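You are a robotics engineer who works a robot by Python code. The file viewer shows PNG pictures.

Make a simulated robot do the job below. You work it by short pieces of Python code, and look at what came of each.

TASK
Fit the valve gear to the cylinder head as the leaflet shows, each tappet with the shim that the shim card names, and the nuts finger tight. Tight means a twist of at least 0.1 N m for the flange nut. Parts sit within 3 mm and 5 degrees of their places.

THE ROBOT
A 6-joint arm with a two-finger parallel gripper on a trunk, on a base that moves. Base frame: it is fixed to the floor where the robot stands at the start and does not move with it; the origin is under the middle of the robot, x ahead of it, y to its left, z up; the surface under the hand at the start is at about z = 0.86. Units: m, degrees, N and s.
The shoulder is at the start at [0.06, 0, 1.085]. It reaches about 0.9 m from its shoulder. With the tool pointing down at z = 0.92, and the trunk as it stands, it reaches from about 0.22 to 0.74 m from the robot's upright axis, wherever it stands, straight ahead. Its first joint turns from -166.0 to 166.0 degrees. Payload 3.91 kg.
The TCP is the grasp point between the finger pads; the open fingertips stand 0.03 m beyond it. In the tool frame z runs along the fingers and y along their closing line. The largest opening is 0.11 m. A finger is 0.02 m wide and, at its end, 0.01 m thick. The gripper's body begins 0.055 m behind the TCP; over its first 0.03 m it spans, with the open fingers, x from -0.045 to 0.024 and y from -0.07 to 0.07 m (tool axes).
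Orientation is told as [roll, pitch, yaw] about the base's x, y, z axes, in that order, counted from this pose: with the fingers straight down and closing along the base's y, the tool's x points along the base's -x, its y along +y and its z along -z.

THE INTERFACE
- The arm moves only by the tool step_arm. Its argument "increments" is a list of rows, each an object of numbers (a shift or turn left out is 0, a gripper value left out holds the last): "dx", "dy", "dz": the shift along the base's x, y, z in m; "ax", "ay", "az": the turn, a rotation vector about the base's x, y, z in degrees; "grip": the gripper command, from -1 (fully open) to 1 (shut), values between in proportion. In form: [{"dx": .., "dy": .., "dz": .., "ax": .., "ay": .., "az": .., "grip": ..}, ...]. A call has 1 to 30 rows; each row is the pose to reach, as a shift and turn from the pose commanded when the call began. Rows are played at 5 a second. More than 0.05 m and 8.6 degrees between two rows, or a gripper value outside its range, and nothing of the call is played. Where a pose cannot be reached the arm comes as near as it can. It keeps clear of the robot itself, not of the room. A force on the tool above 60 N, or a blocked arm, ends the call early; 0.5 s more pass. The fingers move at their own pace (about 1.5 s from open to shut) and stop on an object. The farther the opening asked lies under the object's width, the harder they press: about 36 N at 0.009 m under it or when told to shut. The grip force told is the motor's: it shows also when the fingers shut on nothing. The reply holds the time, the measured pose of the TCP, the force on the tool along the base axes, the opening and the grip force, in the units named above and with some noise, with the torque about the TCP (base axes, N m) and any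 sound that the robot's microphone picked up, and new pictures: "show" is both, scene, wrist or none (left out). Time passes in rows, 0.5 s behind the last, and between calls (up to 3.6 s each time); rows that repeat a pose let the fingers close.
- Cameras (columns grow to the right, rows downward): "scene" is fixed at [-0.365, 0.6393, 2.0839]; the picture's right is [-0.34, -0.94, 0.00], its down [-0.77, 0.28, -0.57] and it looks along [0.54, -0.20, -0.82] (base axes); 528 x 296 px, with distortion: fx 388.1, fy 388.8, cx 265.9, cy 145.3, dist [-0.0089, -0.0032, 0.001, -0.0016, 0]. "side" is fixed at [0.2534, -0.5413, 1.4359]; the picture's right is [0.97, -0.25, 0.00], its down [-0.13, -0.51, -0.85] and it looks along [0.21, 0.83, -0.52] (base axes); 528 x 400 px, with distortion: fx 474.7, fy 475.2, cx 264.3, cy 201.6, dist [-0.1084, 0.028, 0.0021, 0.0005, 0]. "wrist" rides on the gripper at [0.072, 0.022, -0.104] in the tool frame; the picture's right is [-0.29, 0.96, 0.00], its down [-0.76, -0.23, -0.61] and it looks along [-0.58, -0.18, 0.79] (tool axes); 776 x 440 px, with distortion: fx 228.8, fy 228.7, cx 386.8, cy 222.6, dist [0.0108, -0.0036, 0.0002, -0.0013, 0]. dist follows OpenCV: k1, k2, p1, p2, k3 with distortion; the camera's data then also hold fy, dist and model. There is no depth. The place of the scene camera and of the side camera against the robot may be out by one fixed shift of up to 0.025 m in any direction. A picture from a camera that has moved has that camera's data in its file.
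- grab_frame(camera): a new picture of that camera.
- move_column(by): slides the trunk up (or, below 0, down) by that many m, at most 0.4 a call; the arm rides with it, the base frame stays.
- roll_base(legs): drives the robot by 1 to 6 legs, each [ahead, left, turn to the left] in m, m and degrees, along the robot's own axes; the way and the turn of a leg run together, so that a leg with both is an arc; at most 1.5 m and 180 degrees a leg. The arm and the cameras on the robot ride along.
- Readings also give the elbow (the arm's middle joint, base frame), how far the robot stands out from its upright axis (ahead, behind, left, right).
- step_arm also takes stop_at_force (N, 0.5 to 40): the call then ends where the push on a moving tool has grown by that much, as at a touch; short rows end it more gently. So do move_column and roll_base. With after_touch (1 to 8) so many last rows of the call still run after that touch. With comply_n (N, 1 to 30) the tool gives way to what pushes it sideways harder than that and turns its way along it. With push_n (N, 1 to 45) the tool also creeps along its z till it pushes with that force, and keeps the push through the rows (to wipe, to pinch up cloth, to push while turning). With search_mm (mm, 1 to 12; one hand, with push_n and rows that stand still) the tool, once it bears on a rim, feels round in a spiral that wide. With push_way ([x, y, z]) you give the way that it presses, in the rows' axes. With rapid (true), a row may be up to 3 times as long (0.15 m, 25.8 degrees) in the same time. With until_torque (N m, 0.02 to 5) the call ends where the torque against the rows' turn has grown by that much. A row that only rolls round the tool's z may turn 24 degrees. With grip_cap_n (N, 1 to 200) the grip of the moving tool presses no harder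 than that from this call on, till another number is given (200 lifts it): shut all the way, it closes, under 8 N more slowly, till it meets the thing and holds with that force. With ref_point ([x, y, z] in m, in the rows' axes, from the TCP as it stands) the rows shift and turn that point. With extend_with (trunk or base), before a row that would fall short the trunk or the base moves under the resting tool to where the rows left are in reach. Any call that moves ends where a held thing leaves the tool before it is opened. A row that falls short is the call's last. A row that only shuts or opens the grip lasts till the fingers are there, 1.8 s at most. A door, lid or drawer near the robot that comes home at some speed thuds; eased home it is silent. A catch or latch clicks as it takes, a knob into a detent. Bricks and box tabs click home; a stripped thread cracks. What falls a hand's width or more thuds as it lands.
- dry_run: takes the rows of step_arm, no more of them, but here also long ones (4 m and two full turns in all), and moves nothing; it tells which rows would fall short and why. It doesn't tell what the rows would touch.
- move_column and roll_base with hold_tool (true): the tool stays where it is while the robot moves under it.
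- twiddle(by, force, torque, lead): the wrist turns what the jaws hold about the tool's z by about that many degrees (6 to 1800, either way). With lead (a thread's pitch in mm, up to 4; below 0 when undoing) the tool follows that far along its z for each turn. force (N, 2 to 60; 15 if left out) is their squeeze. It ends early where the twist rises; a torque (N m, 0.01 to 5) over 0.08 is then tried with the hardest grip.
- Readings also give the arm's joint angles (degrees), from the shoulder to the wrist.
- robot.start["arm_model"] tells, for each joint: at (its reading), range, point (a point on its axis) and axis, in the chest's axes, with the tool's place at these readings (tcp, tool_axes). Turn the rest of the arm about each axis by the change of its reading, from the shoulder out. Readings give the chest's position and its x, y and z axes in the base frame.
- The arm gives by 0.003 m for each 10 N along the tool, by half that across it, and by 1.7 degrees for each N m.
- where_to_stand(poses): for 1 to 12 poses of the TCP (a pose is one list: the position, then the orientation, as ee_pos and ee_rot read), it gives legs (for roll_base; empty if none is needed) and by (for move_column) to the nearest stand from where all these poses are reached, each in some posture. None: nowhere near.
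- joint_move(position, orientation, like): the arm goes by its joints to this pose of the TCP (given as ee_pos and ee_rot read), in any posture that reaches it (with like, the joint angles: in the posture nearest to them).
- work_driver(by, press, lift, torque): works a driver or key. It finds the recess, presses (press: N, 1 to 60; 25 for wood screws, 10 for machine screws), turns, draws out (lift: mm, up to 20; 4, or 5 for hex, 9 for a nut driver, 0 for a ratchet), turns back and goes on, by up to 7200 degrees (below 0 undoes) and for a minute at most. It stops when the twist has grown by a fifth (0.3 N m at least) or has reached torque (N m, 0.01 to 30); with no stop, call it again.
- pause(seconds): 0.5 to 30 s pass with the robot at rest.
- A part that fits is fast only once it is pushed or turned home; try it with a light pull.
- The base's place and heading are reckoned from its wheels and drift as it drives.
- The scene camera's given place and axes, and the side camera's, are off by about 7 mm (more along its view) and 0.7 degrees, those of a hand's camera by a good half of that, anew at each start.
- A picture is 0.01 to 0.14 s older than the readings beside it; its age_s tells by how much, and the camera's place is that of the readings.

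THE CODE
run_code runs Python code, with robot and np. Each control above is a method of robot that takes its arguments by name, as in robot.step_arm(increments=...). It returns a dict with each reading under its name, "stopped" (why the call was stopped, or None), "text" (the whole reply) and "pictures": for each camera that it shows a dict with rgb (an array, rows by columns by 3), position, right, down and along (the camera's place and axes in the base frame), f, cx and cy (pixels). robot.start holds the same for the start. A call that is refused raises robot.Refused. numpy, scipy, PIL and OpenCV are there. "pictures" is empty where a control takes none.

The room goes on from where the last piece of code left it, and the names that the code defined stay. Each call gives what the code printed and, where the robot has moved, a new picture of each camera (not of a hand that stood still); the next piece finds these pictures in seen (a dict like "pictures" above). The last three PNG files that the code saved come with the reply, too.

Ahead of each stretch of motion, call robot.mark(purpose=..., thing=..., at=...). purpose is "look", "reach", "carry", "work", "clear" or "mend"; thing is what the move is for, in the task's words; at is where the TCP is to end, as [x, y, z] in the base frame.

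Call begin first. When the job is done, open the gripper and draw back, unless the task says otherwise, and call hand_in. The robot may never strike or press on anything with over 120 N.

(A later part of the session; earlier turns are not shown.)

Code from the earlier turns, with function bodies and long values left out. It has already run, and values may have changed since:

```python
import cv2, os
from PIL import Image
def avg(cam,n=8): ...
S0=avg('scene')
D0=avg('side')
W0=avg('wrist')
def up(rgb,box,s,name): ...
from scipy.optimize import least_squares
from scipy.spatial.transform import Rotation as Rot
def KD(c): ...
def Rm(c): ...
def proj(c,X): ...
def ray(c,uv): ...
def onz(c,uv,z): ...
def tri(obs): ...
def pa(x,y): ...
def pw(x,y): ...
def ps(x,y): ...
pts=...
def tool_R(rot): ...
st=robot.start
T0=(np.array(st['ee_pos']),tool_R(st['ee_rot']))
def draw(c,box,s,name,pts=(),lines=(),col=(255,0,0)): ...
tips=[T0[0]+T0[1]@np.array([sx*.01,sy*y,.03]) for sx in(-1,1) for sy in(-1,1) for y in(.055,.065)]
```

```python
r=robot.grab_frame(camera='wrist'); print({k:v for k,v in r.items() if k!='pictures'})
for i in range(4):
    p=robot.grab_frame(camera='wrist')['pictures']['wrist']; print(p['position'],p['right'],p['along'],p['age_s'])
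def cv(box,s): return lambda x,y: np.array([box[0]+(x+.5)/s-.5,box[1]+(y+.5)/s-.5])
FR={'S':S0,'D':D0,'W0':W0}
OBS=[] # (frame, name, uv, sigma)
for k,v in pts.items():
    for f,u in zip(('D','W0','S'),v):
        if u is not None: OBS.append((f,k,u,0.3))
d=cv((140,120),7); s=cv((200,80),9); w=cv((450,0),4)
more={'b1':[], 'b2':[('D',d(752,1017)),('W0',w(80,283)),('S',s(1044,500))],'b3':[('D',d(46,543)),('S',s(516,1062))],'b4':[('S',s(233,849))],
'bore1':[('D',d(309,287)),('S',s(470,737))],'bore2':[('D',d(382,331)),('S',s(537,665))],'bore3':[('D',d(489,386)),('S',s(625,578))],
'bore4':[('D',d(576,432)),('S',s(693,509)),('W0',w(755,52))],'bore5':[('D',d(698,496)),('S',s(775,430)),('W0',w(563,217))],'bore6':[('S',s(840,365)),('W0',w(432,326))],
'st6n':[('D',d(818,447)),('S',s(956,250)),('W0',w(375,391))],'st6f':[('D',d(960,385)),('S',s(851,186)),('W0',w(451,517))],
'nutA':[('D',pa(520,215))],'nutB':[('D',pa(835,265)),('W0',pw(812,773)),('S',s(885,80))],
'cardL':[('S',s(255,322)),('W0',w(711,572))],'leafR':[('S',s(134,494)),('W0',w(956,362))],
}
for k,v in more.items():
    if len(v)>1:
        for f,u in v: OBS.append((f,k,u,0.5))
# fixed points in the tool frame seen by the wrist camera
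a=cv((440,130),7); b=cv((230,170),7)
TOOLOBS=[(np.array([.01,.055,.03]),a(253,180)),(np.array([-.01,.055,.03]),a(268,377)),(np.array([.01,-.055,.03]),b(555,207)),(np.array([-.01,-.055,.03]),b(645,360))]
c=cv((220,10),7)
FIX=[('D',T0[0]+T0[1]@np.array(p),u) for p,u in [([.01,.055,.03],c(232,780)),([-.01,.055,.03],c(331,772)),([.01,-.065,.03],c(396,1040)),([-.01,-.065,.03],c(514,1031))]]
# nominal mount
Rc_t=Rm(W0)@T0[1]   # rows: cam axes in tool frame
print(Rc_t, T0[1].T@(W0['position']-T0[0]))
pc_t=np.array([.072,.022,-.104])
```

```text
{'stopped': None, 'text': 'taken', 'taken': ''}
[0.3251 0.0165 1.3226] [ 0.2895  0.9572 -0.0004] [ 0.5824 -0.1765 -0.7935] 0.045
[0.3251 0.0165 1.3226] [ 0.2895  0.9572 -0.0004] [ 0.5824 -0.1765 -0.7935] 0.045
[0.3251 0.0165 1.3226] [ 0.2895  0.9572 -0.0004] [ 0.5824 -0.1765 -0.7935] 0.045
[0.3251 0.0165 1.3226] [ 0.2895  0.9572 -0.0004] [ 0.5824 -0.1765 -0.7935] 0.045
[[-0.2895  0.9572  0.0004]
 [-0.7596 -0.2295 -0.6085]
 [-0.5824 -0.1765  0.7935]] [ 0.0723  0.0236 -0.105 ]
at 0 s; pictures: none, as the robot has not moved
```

```python
from scipy.sparse import lil_matrix
def adj(c,dr,dt,local):
    # dr: rotvec in camera axes (rad), dt: shift (camera axes if local else base)
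    R=Rm(c); q=dict(c)
    R2=Rot.from_rotvec(dr).as_matrix().T@R
    q['right'],q['down'],q['along']=R2
    q['position']=np.array(c['position'])+(R.T@dt if local else dt); return q
CAL={'S':np.zeros(6),'D':np.zeros(6),'W':np.zeros(6)}
toolcam=dict(W0); toolcam['position']=np.array([.0723,.0228,-.1045]); toolcam['right'],toolcam['down'],toolcam['along']=Rc_t
PT={}; PRI=[]  # PRI: functions of PT dict -> residuals
WJ={}
def camof(f,cal=None,wj=None):
    cal=cal or CAL; wj=WJ if wj is None else wj
    c=FR[f]
    if f[0]=='W':
        q=adj(c,cal['W'][:3],cal['W'][3:],True)
        if f in wj: q=adj(q,wj[f][:3],wj[f][3:],False)
        return q
    return adj(c,cal[f[0]][:3],cal[f[0]][3:],False)
def BA(verbose=True,sp=0.0004,sr=0.0008):
    global CAL,PT,WJ
    names=sorted({o[1] for o in OBS}); names=[n for n in names if sum(o[1]==n for o in OBS)>1]
    for n in names:
        if n not in PT: PT[n]=tri([(camof(f),u) for f,m,u,_ in OBS if m==n])[0]
    wf=[f for f in FR if f[0]=='W' and any(o[0]==f for o in OBS)]
    x0=np.r_[CAL['S'],CAL['D'],CAL['W'],np.concatenate([WJ.get(f,np.zeros(6)) for f in wf]),np.concatenate([PT[n] for n in names])]
    idx={n:i for i,n in enumerate(names)}
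    byf={}
    for f,n,u,sg in OBS:
        if n in idx: byf.setdefault(f,[]).append((idx[n],u,sg,n))
    def un(x):
        cal={'S':x[:6],'D':x[6:12],'W':x[12:18]}; wj={f:x[18+6*i:24+6*i] for i,f in enumerate(wf)}
        return cal,wj,x[18+6*len(wf):].reshape(-1,3)
    def res(x):
        cal,wj,X=un(x); out=[]
        cams={f:camof(f,cal,wj) for f in set(byf)|{o[0] for o in FIX}}
        for f,L in byf.items():
            out.append(((proj(cams[f],X[[l[0] for l in L]])-np.array([l[1] for l in L]))/np.array([l[2] for l in L])[:,None]).ravel())
        tc=adj(toolcam,cal['W'][:3],cal['W'][3:],True)
        for p,u in TOOLOBS: out.append((proj(tc,p)-u)/1.5)
        for f,p,u in FIX: out.append((proj(cams[f],p)-u)/0.8)
        for k in 'SD': out+= [cal[k][:3]/0.008,cal[k][3:]/0.013]
        out+=[cal['W'][:3]/0.005,cal['W'][3:]/0.003]
        for f in wf: out+=[wj[f][:3]/sr,wj[f][3:]/sp]
        D={n:X[i] for n,i in idx.items()}
        for g in PRI: out.append(np.atleast_1d(g(D)))
        return np.concatenate(out)
    sol=least_squares(res,x0,x_scale=0.001,loss='soft_l1',f_scale=2)
    CAL,WJ,X=un(sol.x); PT.update({n:X[i] for n,i in idx.items()})
    cov=np.linalg.inv(sol.jac.T@sol.jac); sd=np.sqrt(np.diag(cov))
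    if verbose:
        print('cost',sol.cost,len(sol.fun))
        for i,k in enumerate('SDW'): print(k,np.degrees(CAL[k][:3]),CAL[k][3:]*1e3,'sd',np.degrees(sd[6*i:6*i+3]),sd[6*i+3:6*i+6]*1e3)
        for f,L in byf.items():
            e=proj(camof(f),X[[l[0] for l in L]])-np.array([l[1] for l in L]); m=np.linalg.norm(e,axis=1)
            print(f,'rms %.2f'%np.sqrt((m**2).mean()),[(l[3],np.round(q,1)) for l,q,mm in zip(L,e,m) if mm>3*l[2]], (WJ[f][3:]*1e3).round(1) if f in WJ else '')
    return {n:sd[18+6*len(wf)+3*i:][:3] for n,i in idx.items()}
def flat(ns,s=0.0005): return lambda D:(np.array([D[n][2] for n in ns])-np.mean([D[n][2] for n in ns]))/s
PRI[:]=[flat(['sc1','sc2','sc3','sc4']),flat(['b1','b2','b3']),flat(['tA','tB','tC','tD','tE']),flat(['bore%d'%i for i in range(1,7)]),flat(['white','yellow','purple','black','red','green','blue']),flat(['cardL','leafR'],.001)]
sd=BA()
for n in PT: print(n,PT[n],sd[n]*1e3)
def ortho(c,cen,half,z,res,name=None,ang=0,marks=()):
    # top view; picture up = direction ang (deg from +x)
    hx,hy=(half,half) if np.isscalar(half) else half
    u=np.arange(-hx,hx,res)+res/2; v=np.arange(-hy,hy,res)+res/2
    U,V=np.meshgrid(u,v); a=np.radians(ang); f=np.array([np.cos(a),np.sin(a)]); r=np.array([np.sin(a),-np.cos(a)])
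    XY=np.array(cen[:2])+U[...,None]*r-V[...,None]*f
    X=np.dstack([XY,np.full(U.shape,z)]); uv=proj(c,X).astype(np.float32)
    im=cv2.remap(c['rgb'],uv[...,0],uv[...,1],cv2.INTER_CUBIC)
    for m in marks:
        dd=np.array(m[:2])-cen[:2]; cv2.drawMarker(im,(int((dd@r+hx)/res),int((-dd@f+hy)/res)),(255,0,0),cv2.MARKER_CROSS,11,1)
    if name: Image.fromarray(im).save(name)
    return im
ortho(camof('S'),np.array([.4,.35]),(.6,.45),.875,.001,'a.png')
ortho(camof('D'),np.array([.4,.35]),(.6,.45),.875,.001,'b.png')
```

```text
cost 15.844831157029585 219
S [-0.2853  0.3755  0.1334] [ -4.1796 -13.2343  -7.451 ] sd [0.2351 0.269  0.2185] [7.3799 8.0744 8.7756]
D [0.1022 0.0004 0.0746] [ -4.38   -10.0126  -3.2439] sd [0.1998 0.2161 0.1627] [2.7866 3.9493 3.2973]
W [ 0.0248 -0.0756 -0.2612] [-3.2633 -0.9806  1.2058] sd [0.1747 0.2208 0.1979] [0.8178 0.7399 1.0605]
D rms 0.20 [] 
W0 rms 0.16 [] [0. 0. 0.]
S rms 0.29 [] 
b1 [0.5208 0.2088 0.8667] [2.2102 2.5942 3.6158]
b2 [0.3924 0.1341 0.8667] [1.4255 2.0014 3.5707]
b3 [0.218  0.4369 0.8666] [2.3377 4.167  3.6108]
black [0.5156 0.0183 0.8822] [1.7724 1.4535 3.1078]
blue [ 0.57   -0.0645  0.8823] [2.1576 1.5373 3.1191]
bore1 [0.3118 0.4217 0.9565] [2.1202 4.0033 2.8651]
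bore2 [0.3316 0.3863 0.9565] [1.9697 3.7505 2.8575]
bore3 [0.3584 0.3405 0.9565] [1.8609 3.4544 2.847 ]
bore4 [0.3782 0.3042 0.9566] [1.5121 3.161  2.8355]
bore5 [0.4055 0.2587 0.9565] [1.4958 2.7468 2.831 ]
bore6 [0.4256 0.2229 0.9567] [1.5438 2.4469 2.8502]
cardL [0.6045 0.4241 0.8624] [3.1133 4.0895 3.731 ]
green [ 0.5435 -0.0244  0.8822] [1.9558 1.4572 3.1119]
leafR [0.5319 0.4986 0.8618] [2.7823 4.6926 3.7091]
nutB [0.6384 0.1045 0.8699] [3.0188 2.1265 3.7377]
purple [ 0.468  -0.008   0.8822] [1.4468 1.3682 3.0875]
red [ 0.4953 -0.0509  0.8822] [1.6019 1.4086 3.0934]
sc1 [0.4086 0.0463 0.8687] [1.2539 1.4907 3.2495]
sc2 [ 0.5108 -0.1306  0.8685] [1.7598 1.7062 3.268 ]
sc3 [ 0.604  -0.0762  0.8687] [2.4892 1.6868 3.2913]
sc4 [0.502  0.1007 0.869 ] [1.8275 1.806  3.2955]
st6f [0.4682 0.2037 1.0134] [1.6217 2.2936 2.4975]
st6n [0.4224 0.1761 1.0148] [1.2931 2.0075 2.3585]
tA [0.4908 0.134  0.8817] [1.7343 1.9185 3.2991]
tB [0.5599 0.0632 0.8816] [2.1369 1.6319 3.28  ]
tC [ 0.6503 -0.0288  0.8817] [2.8483 1.6408 3.2958]
tD [0.6914 0.0319 0.8816] [3.2315 1.7762 3.318 ]
tE [0.6919 0.1619 0.8816] [3.3436 2.3279 3.3241]
white [0.443  0.0354 0.882 ] [1.3436 1.4209 3.088 ]
yellow [0.4945 0.065  0.8819] [1.6724 1.5606 3.1126]
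at 0 s; pictures: a.png, b.png
```

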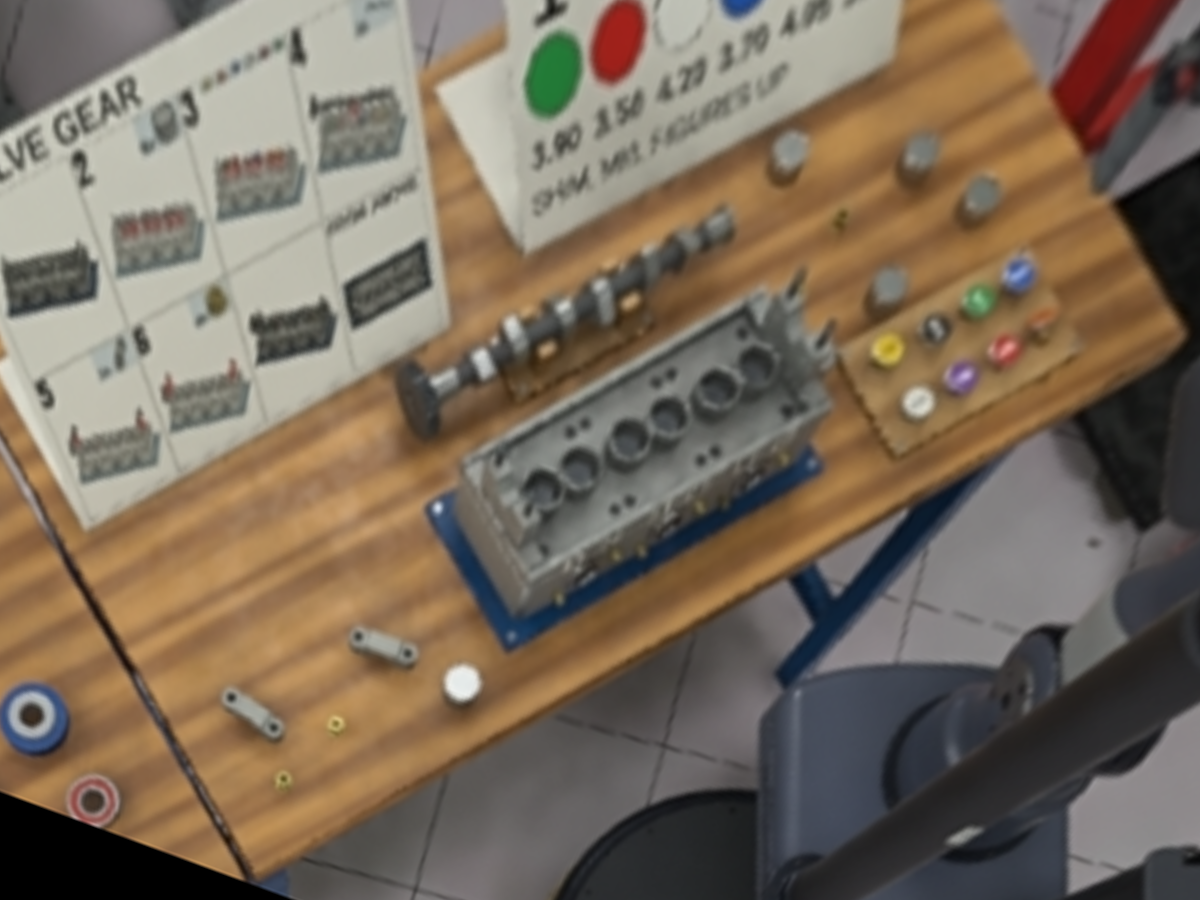

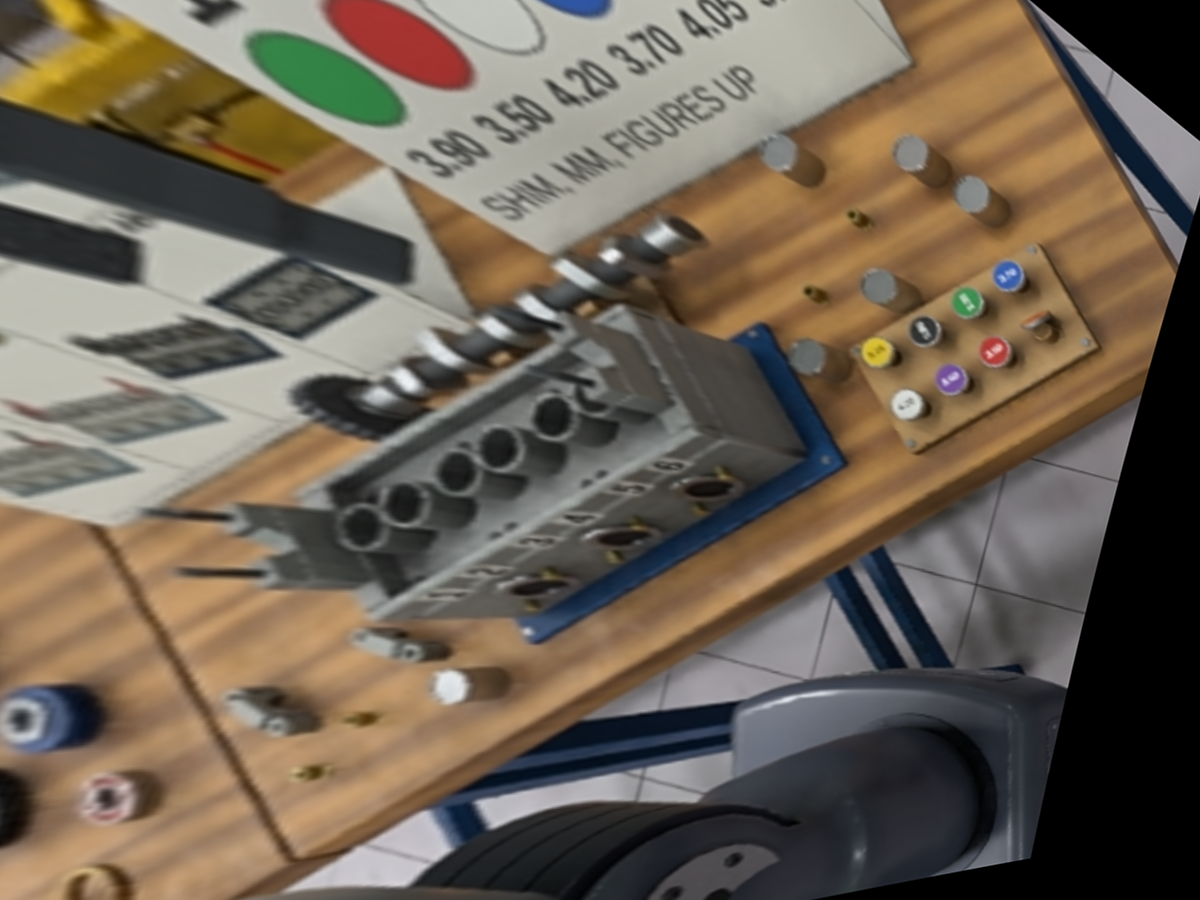

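```python
def boxl(T,x,y,z):
    c=np.array([[a,b,cc] for a in x for b in y for cc in z]); X=T[0]+c@T[1].T
    return [X[[i,j]] for i in range(8) for j in range(i) if bin(i^j).count('1')==1]
L=boxl(T0,(-.045,.024),(-.07,.07),(-.055,-.085))
camp=T0[0]+T0[1]@np.array([.072,.022,-.104])
draw(camof('D'),(170,0,340,170),7,'a.png',[camp],L)
draw(camof('S'),(320,0,450,100),9,'b.png',[camp],L)
```

```text
at 0 s; pictures: a.png, b.png
```

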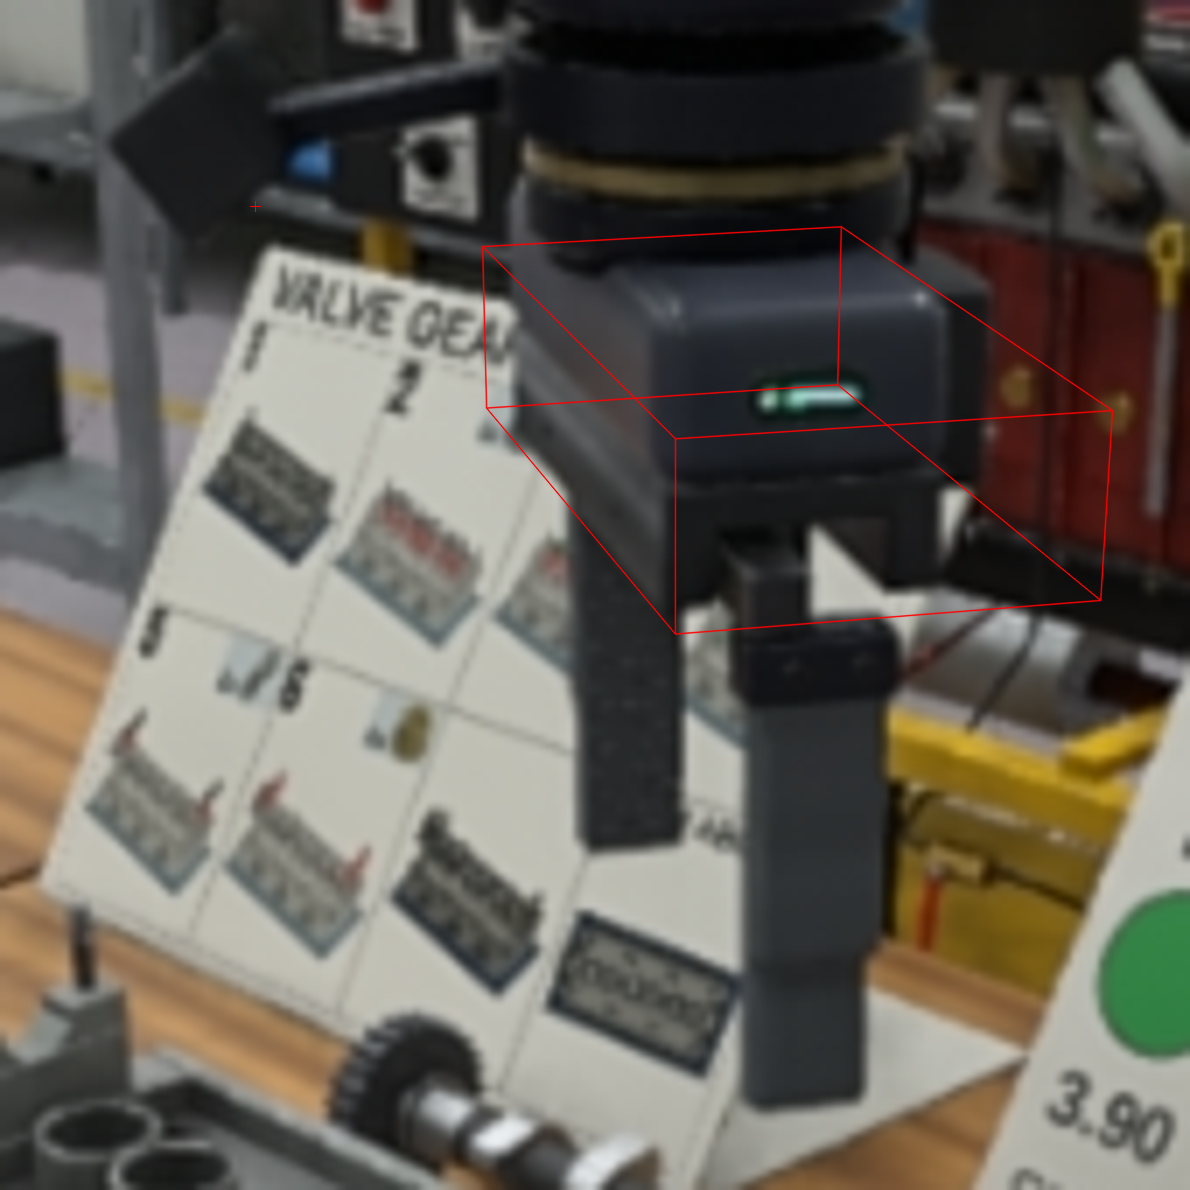

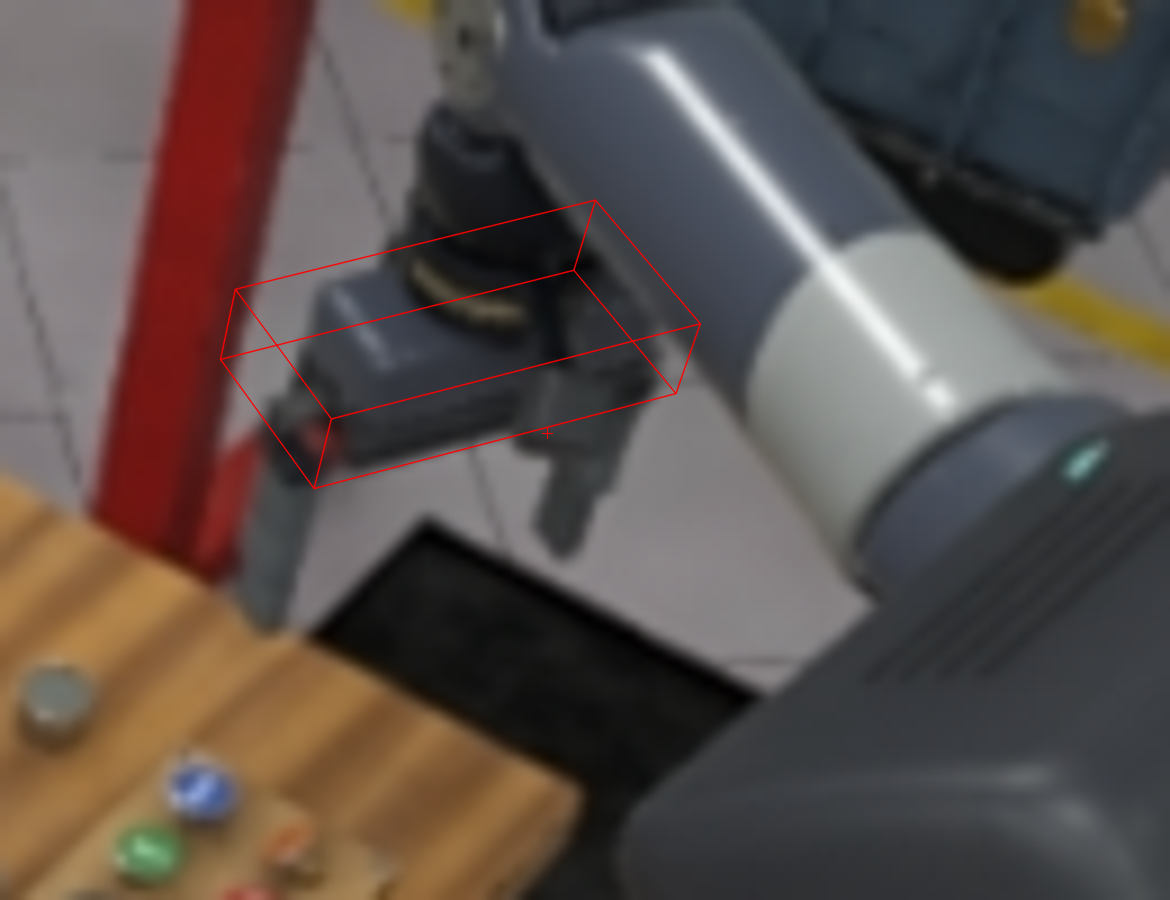

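```python
from scipy.spatial.transform import Slerp
CMD={'p':np.array([0.3973,-0.0073,1.218]),'R':Rot.identity(),'g':-1.0}
LOG=[]
def G(op): return float(np.clip(1-2*op/0.11,-1,1))
def YW(y): return Rot.from_euler('z',y,degrees=True)
def row(p,R,g=None):
    d=np.asarray(p)-CMD['p']; a=np.degrees((R*CMD['R'].inv()).as_rotvec())
    o=dict(dx=float(d[0]),dy=float(d[1]),dz=float(d[2]),ax=float(a[0]),ay=float(a[1]),az=float(a[2]))
    if g is not None: o['grip']=float(g)
    return o
def curve(wps,blend=0.04):
    P=[CMD['p']]+[np.array(w,float) for w in wps]; out=[P[0]]
    for i in range(1,len(P)-1):
        a,b,c=P[i-1],P[i],P[i+1]; la=np.linalg.norm(b-a); lc=np.linalg.norm(c-b)
        bl=blend[i-1] if np.ndim(blend) else blend
        ra=min(bl,la*(.5 if i>1 else .999)); rc=min(bl,lc*(.5 if i<len(P)-2 else .999))
        s=b+(a-b)/la*ra; e=b+(c-b)/lc*rc
        for t in np.linspace(0,1,20): out.append((1-t)**2*s+2*t*(1-t)*b+t*t*e)
    out.append(P[-1]); out=np.array(out)
    s=np.r_[0,np.cumsum(np.linalg.norm(np.diff(out,axis=0),axis=1))]
    return out,s
def plan(wps,R=None,g=None,v=0.2,acc=0.35,blend=0.04,rs=(0,1),gs=(0,0.3),w=40):
    # flowing path through wps; the turn runs over the share rs of the way, the grip changes over the share gs
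    out,s=curve(wps,blend); L=s[-1]; R=CMD['R'] if R is None else R
    rv=(R*CMD['R'].inv()).as_rotvec(); ang=np.degrees(np.linalg.norm(rv))
    u=np.linspace(0,1,601); pos=np.stack([np.interp(u*L,s,out[:,k]) for k in range(3)],1)
    fr=np.clip((u-rs[0])/(rs[1]-rs[0]),0,1)
    dl=np.maximum(np.linalg.norm(np.diff(pos,axis=0),axis=1),np.diff(fr)*ang*v/w)+1e-9
    q=np.r_[0,np.cumsum(dl)]; Q=q[-1]
    vm=min(v,np.sqrt(Q*acc)); T=Q/vm+vm/acc; n=max(2,int(np.ceil(T/0.2))); ta=vm/acc
    t=np.arange(1,n+1)/n*T
    qq=np.where(t<ta,.5*acc*t*t,np.where(t>T-ta,Q-.5*acc*(T-t)**2,.5*acc*ta*ta+vm*(t-ta)))
    uu=np.interp(qq,q,u); uu[-1]=1; res=[]
    for x in uu:
        p=np.array([np.interp(x,u,pos[:,k]) for k in range(3)]); f=np.interp(x,u,fr)
        gg=None if g is None else (CMD['g']+(g-CMD['g'])*np.clip((x-gs[0])/(gs[1]-gs[0]),0,1))
        res.append((p,Rot.from_rotvec(rv*f)*CMD['R'],gg))
    return res
def meas(r): return np.array(r['ee_pos']),Rot.from_euler('xyz',r['ee_rot'],degrees=True)
def rep(r):
    p,R=meas(r)
    print('t',r['time_s'],'pos',p,'err mm',((p-CMD['p'])*1e3).round(1),'rot',r['ee_rot'],'F',r['ft_force'],'M',r['moment'],'op',r['opening'],'gf',r['grasp_force'],'stopped',r['stopped'])
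    known=('time_s','ee_pos','ee_rot','ft_force','moment','opening','grasp_force','joint angles','elbow','trunk travel','robot x','stands out','chest')
    for l in r['text'].split('\n'):
        if not l.startswith(known): print('  >',l)
def play(poses,sync=False,**kw):
    global LAST
    while poses:
        n=len(poses); k=n if n<=30 else (n+1)//2 if n<=60 else 30
        part,poses=poses[:k],poses[k:]
        r=robot.step_arm(increments=[row(*q) for q in part],**kw); LAST=r
        gl=[q[2] for q in part if q[2] is not None]
        if gl: CMD['g']=gl[-1]
        CMD['p'],CMD['R']=np.array(part[-1][0]),part[-1][1]
        rep(r)
        if r['stopped'] or sync:
            CMD['p']=meas(r)[0]
            if r['stopped']: break
        else: LOG.append((CMD['p'].copy(),CMD['R'],meas(r)))
    return r
def dry(poses):
    print(robot.dry_run(increments=[row(*q) for q in poses[::max(1,len(poses)//25+1)]+poses[-1:]])['text'])
TP={}
def snap(name):
    c=robot.grab_frame(camera='wrist')['pictures']['wrist']; FR[name]=c; TP[name]=(CMD['p'].copy(),CMD['R'],meas(LAST)); return c
YH=119.8
tC=PT['tC']
ps_=plan([[tC[0]-0.02,tC[1],1.08],[tC[0],tC[1],1.0]],YW(YH),G(0.052),blend=0.1,gs=(0,.6))
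print(len(ps_)); dry(ps_)
robot.mark(purpose='reach',thing='tappet',at=[float(tC[0]),float(tC[1]),0.902])
r=play(ps_); print(r['joint angles'])
c=snap('W1'); print(c['position'],c['age_s'])
draw(camof('W1'),(0,0,776,440),2,'a.png',list(PT.values()))
```

```text
18
every row is in reach
t 4.8 pos [ 0.6506 -0.028   1.0015] err mm [0.3 0.8 1.5] rot [0.2, -0.1, 120.0] F [0.1, 0.0, 0.3] M [0.0, -0.01, -0.01] op 0.0517 gf 0.0 stopped None
  > joints allow a turn about the tool's z of: [290.0, -50.0]
[2.8, 53.5, 0.0, 52.0, 0.0, 74.7, -122.6]
[ 0.6673 -0.1017  1.1057] 0.034
at 5 s; pictures: scene, wrist, side, a.png
```

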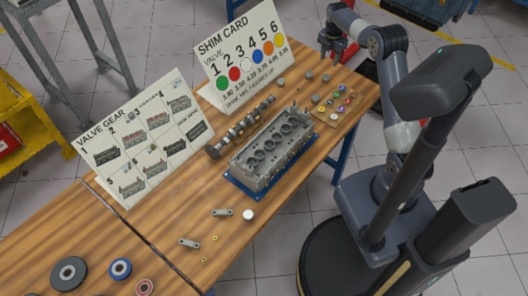

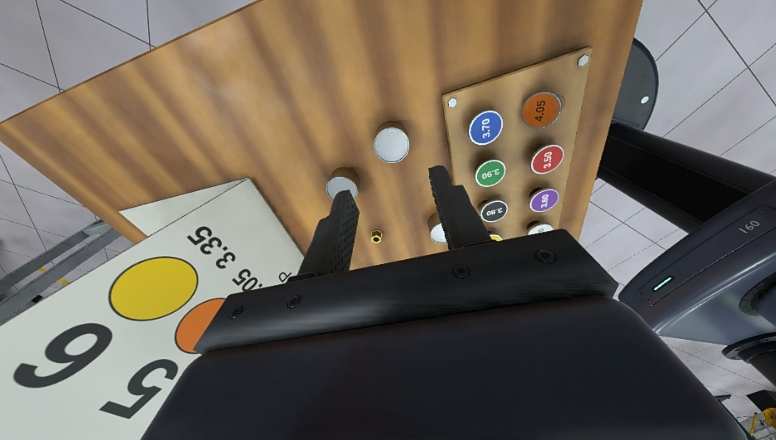

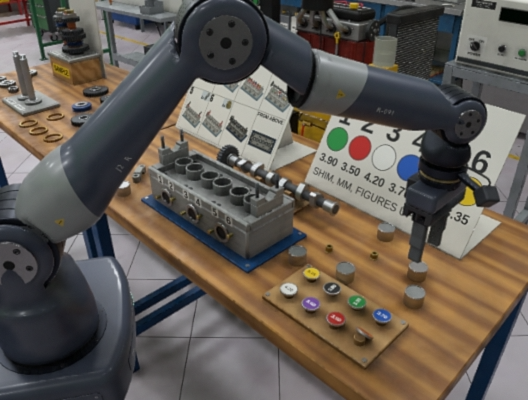

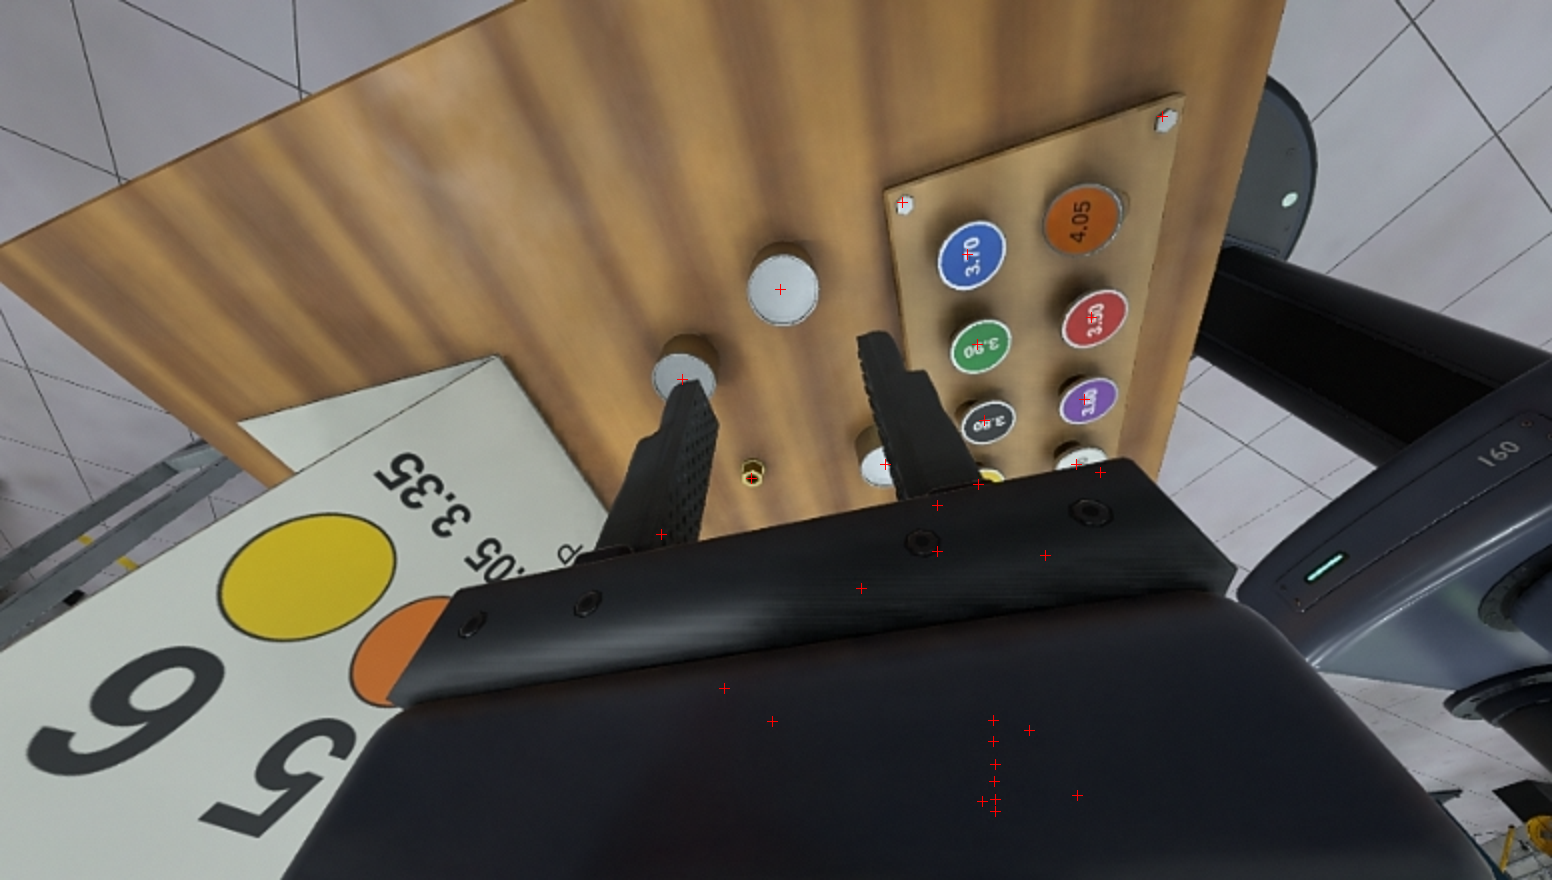

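```python
from scipy.ndimage import map_coordinates, gaussian_filter1d
def sample(c,X):
    uv=proj(c,X); im=c['rgb'].astype(float)
    return np.stack([map_coordinates(im[...,k],[uv[...,1],uv[...,0]],order=1,mode='nearest') for k in range(3)],-1)
def circ(cen,r,n=73,nrm=None):
    t=np.linspace(0,2*np.pi,n); cen=np.asarray(cen,float)
    if nrm is None: e1,e2=np.array([1.,0,0]),np.array([0,1.,0])
    else:
        e1=np.cross(nrm,[0.1,0.2,1.]); e1/=np.linalg.norm(e1); e2=np.cross(nrm,e1)
    return cen+r*(np.cos(t)[:,None]*e1+np.sin(t)[:,None]*e2)
def fitc(c,cen,r,win=0.003,mode='edge',fixr=False,arc=None,it=3,sm=0.0003):
    cen=np.array(cen,float)
    for k in range(it):
        t=np.radians(np.arange(0,360,4.) if arc is None else np.concatenate([np.arange(a,b,3.) for a,b in arc])); E=np.c_[np.cos(t),np.sin(t),0*t]
        w=win if k==0 else max(win*.5,0.0008); st=0.00005; rr=np.arange(-w-.001,w+.001,st)+r
        I=sample(c,cen+E[:,None,:]*rr[None,:,None]); 
        if mode=='ridge': g=-gaussian_filter1d(I.mean(2),sm*1.5/st,axis=1,order=2); g=g-g.mean(1,keepdims=True)
        else:
            dI=gaussian_filter1d(I,sm/st,axis=1,order=1)
            g=np.linalg.norm(dI,axis=2) if mode=='edge' else -dI.mean(2) if mode=='fall' else dI.mean(2) if mode=='rise' else dI@np.array(mode,float)
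        g[:,np.abs(rr-r)>w]=-1e9; j=g.argmax(1); Q=cen+E*rr[j][:,None]; wt=np.sqrt(np.clip(g.max(1)/np.median(g.max(1)),0,1))
        f=lambda x:wt*(np.linalg.norm(Q[:,:2]-x[:2],axis=1)-(r if fixr else x[2]))
        s=least_squares(f,np.r_[cen[:2],r],loss='cauchy',f_scale=0.0002,x_scale=.001)
        cen[:2]=s.x[:2]; r=r if fixr else s.x[2]
    return cen,r,np.median(np.abs(s.fun))
def setobs(f,n,u,sg):
    OBS[:]=[o for o in OBS if not(o[0]==f and o[1]==n)]; OBS.append((f,n,np.array(u,float),sg))
L=[]
for f,ns in (('W1',['tC','blue','green','red','purple','black']),('W0',['tA','tB','tC','tD','blue','green','red','purple','black','white','yellow'])):
    c=camof(f)
    for n in ns:
        cen,r,e=fitc(c,PT[n],0.015 if n[0]=='t' else 0.0125,mode='fall')
        print(f,n,((cen-PT[n])*1e3).round(2),round(r*2e3,2),round(e*1e3,2))
        if f=='W1': L.append(circ(cen,r))
        if e<0.0003: setobs(f,n,proj(c,cen),0.2)
draw(camof('W1'),(310,40,610,260),4.5,'a.png',[],L)
up(FR['W1']['rgb'],(310,40,610,260),4.5,'b.png')
```

```text
W1 tC [-1.41 -0.14  0.  ] 32.63 0.18
W1 blue [-2.34  0.83  0.  ] 30.51 0.1
W1 green [-2.61  1.15  0.  ] 30.76 0.11
W1 red [-2.74  0.91  0.  ] 30.71 0.1
W1 purple [-1.34  1.22  0.  ] 27.65 0.25
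W1 black [0.18 0.56 0.  ] 25.17 0.26
W0 tA [ 0.28 -0.29  0.  ] 34.28 0.27
W0 tB [ 0.66 -0.17  0.  ] 34.92 0.21
W0 tC [-0.51 -0.49  0.  ] 33.22 0.5
W0 tD [ 0.27 -0.62  0.  ] 33.36 0.38
W0 blue [ 0.53 -0.53  0.  ] 31.9 0.29
W0 green [ 0.71 -0.61  0.  ] 31.9 0.19
W0 red [ 0.31 -0.29  0.  ] 31.23 0.21
W0 purple [ 0.4  -0.23  0.  ] 30.8 0.13
W0 black [ 0.3  -0.39  0.  ] 31.11 0.23
W0 white [ 0.48 -0.24  0.  ] 30.05 0.17
W0 yellow [ 0.43 -0.09  0.  ] 30.5 0.29
at 5 s; pictures: a.png, b.png
```

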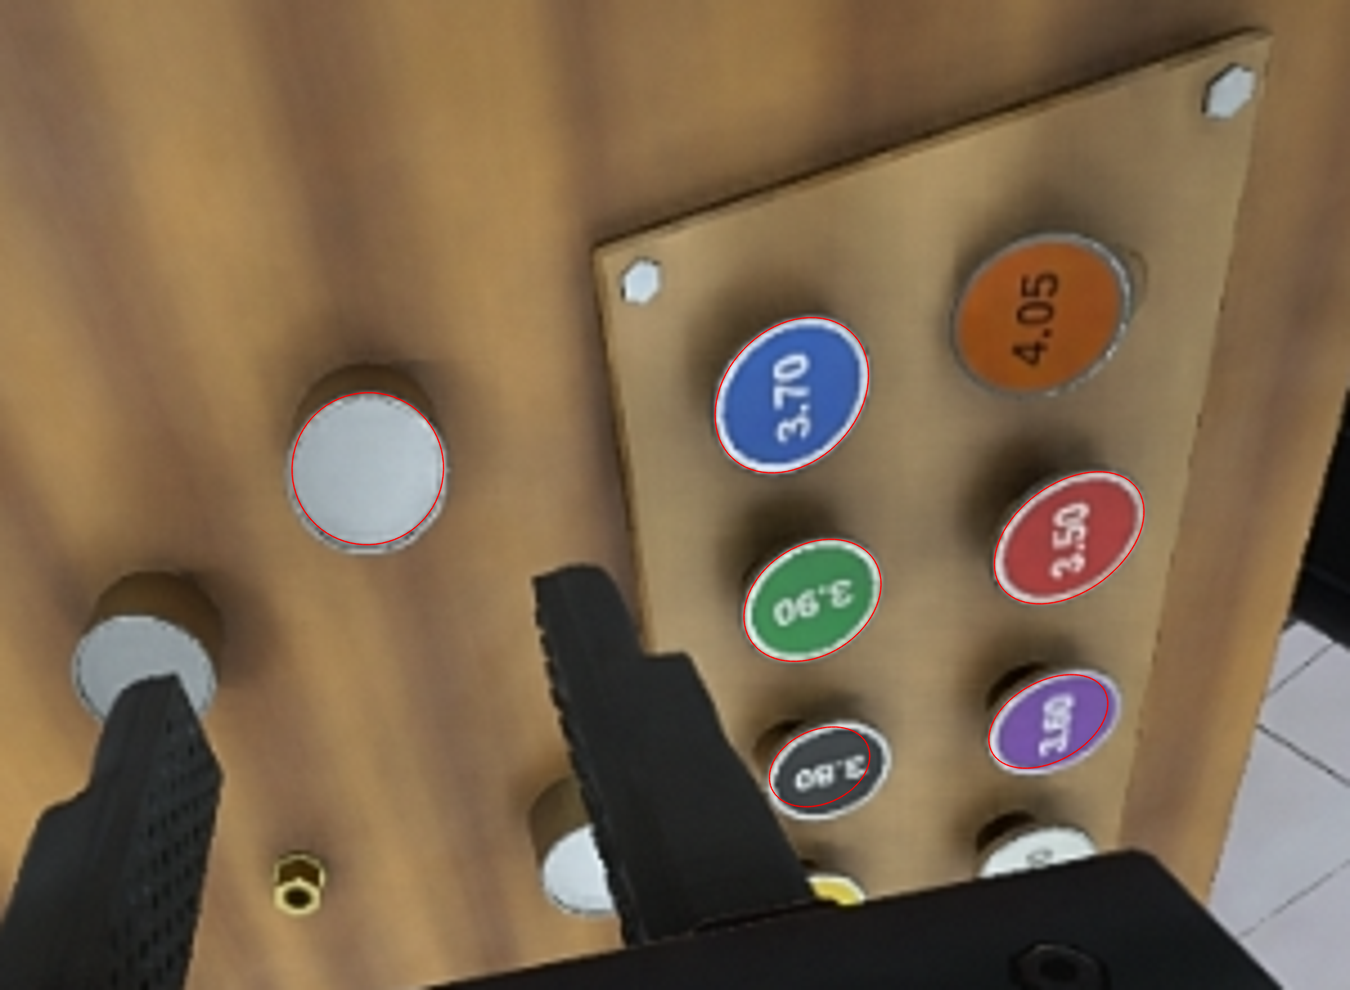

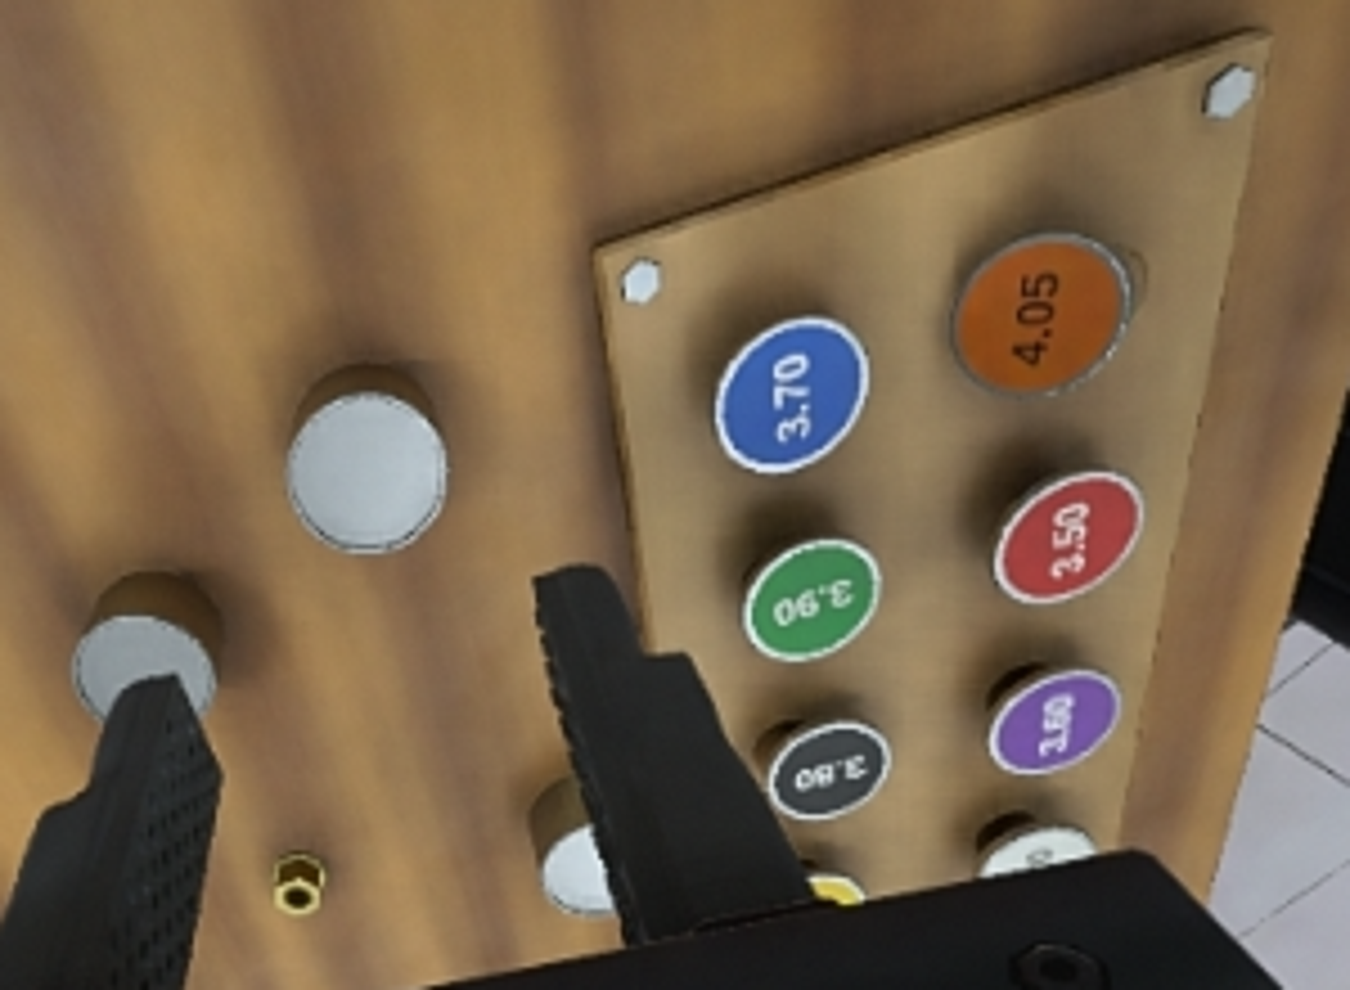

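```python
c=camof('W1'); q=cv((310,40),4.5)
for n in ('purple','black'):
    cen,r,e=fitc(c,PT[n]+[-.0026,.001,0],0.0153,win=.0015,mode='fall'); print(n,cen-PT[n],r,e); setobs('W1',n,proj(c,cen),0.2)
cen,r,e=fitc(c,PT['tC']+[-.0015,.0005,0],0.0174,win=.001,mode=[1,0,-1.]); print(cen-PT['tC'],r,e); setobs('W1','tC',proj(c,cen),0.2)
L=[circ(cen,r)]
cen,r,e=fitc(c,PT['tD']+[-.0015,.0005,0],0.0174,win=.002,mode=[1,0,-1.],arc=[(-170,60)]); print(cen-PT['tD'],r,e); setobs('W1','tD',proj(c,cen),0.3)
L.append(circ(cen,r))
setobs('W1','sc2',q(1229,91),.3); setobs('W1','sc3',q(641,281),.3); setobs('W1','nutB',q(297,897),.3)
for n in ('tA','tB','tC','tD'):
    c0=camof('W0'); cen,r,e=fitc(c0,PT[n],0.0174,win=.002,mode=[1,0,-1.]); print(n,cen-PT[n],r,e); setobs('W0',n,proj(c0,cen),0.25)
    c0=camof('D'); cen,r,e=fitc(c0,PT[n],0.0174,win=.002,mode=[1,0,-1.],sm=.0006); print('  D',cen-PT[n],r,e)
draw(c,(310,100,430,220),9,'a.png',[],L)
sd=BA()
for n in PT: print(n,PT[n],sd[n]*1e3)
D1=robot.grab_frame(camera='side')['pictures']['side']; print(D1['position']-D0['position'])
def tipl(T,op): return boxl(T,(-.01,.01),(op/2,op/2+.01),(0,.03))+boxl(T,(-.01,.01),(-op/2,-op/2-.01),(0,.03))
def TT(p,R): return (np.array(p),R.as_matrix()@np.diag([-1.,1,-1]))
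FR['Dn']=D1
draw(camof('Dn'),(370,200,470,320),9,'b.png',[],tipl(TT(*meas(LAST)),LAST['opening']))
draw(camof('W1'),(310,140,490,270),7,'c.png',[],tipl(TT(*meas(LAST)),LAST['opening']))
```

```text
purple [-0.0033  0.0012  0.    ] 0.015467014265738826 0.00015080579500270194
black [-0.0031  0.0015  0.    ] 0.015481510581480989 0.00015692369104826698
[-0.0017  0.001   0.    ] 0.01749731103957836 0.00010419786604679883
[-0.0014  0.0014  0.    ] 0.01761421801726507 0.00010437904958764468
tA [ 0.0004 -0.0003  0.    ] 0.017532329248646686 0.00024729579109176216
  D [0.     0.0007 0.    ] 0.017645488357025004 0.00017406464802351487
tB [ 0.0005 -0.0001  0.    ] 0.017644547885386795 0.00018911341646517602
  D [0.0001 0.0004 0.    ] 0.01765927170979716 0.00017649206668513082
tC [ 0.0005 -0.0004  0.    ] 0.01739291224866048 0.00034734788593051603
  D [0.0005 0.0004 0.    ] 0.017936375603481484 0.00022546460604307335
tD [ 0.0012 -0.0005  0.    ] 0.0176413874215274 0.00036577535800222903
  D [0.0007 0.0004 0.    ] 0.017648613263091004 0.0002230090177668954
cost 17.553222747261454 245
S [-0.2854  0.3979  0.022 ] [ -1.4625 -15.7288 -11.1925] sd [0.23   0.2542 0.205 ] [5.1555 6.798  7.4158]
D [ 0.0924 -0.0934  0.0403] [-2.76   -7.7322 -4.105 ] sd [0.1404 0.1554 0.1343] [1.7585 2.2111 1.6503]
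W [ 0.072  -0.0625 -0.3493] [-3.1797 -1.1042  1.8301] sd [0.1304 0.124  0.1707] [0.6815 0.6478 0.886 ]
D rms 0.24 [] 
S rms 0.29 [] 
W0 rms 0.14 [] [0.1 0.  0. ]
W1 rms 0.06 [] [ 0.  -0.1 -0.1]
b1 [0.5194 0.2079 0.8683] [1.0288 1.0514 1.5472]
b2 [0.3918 0.1333 0.8684] [0.936  1.0664 1.5325]
b3 [0.2178 0.4344 0.8683] [1.9992 2.4252 1.5749]
black [0.5146 0.018  0.8842] [0.4932 0.5298 1.0718]
blue [ 0.569  -0.0643  0.8843] [0.5524 0.5496 1.0729]
bore1 [0.3113 0.4195 0.9578] [1.8791 2.3823 1.4779]
bore2 [0.331  0.3843 0.9577] [1.7174 2.229  1.4699]
bore3 [0.3578 0.3388 0.9578] [1.5883 2.0833 1.4607]
bore4 [0.3775 0.3025 0.9579] [1.1569 1.4727 1.4547]
bore5 [0.4047 0.2574 0.9578] [1.0775 1.2779 1.4465]
bore6 [0.4247 0.2218 0.9579] [1.0672 1.1493 1.4832]
cardL [0.6024 0.4222 0.8637] [2.0327 2.1592 2.4783]
green [ 0.5426 -0.0244  0.8843] [0.5058 0.5267 1.0667]
leafR [0.5301 0.4963 0.8631] [1.9496 2.5189 2.4406]
nutB [0.6375 0.1042 0.8701] [0.6553 0.9865 1.5036]
purple [ 0.4673 -0.0082  0.8842] [0.5285 0.5797 1.0483]
red [ 0.4946 -0.0508  0.884 ] [0.5538 0.5772 1.0304]
sc1 [0.4082 0.0461 0.8702] [0.6833 0.8014 1.134 ]
sc2 [ 0.5101 -0.1297  0.8701] [0.7228 0.6846 1.0466]
sc3 [ 0.603  -0.0756  0.8701] [0.6032 0.5903 1.1432]
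sc4 [0.501  0.1003 0.8705] [0.7546 0.7907 1.1829]
st6f [0.4672 0.2028 1.0143] [1.0828 1.2286 1.6254]
st6n [0.4217 0.1752 1.0158] [0.9331 1.1108 1.509 ]
tA [0.4898 0.1331 0.8836] [0.7332 0.7842 1.3019]
tB [0.5586 0.0629 0.8834] [0.6574 0.6695 1.2871]
tC [ 0.6488 -0.0286  0.8835] [0.5599 0.597  1.2655]
tD [0.6897 0.0318 0.8834] [0.6518 0.7438 1.3057]
tE [0.6898 0.1612 0.8833] [1.0743 1.2096 1.3576]
white [0.4425 0.035  0.884 ] [0.5879 0.6444 1.0885]
yellow [0.4937 0.0647 0.8838] [0.6092 0.6112 1.121 ]
[0. 0. 0.]
at 5 s; pictures: a.png, b.png, c.png
```

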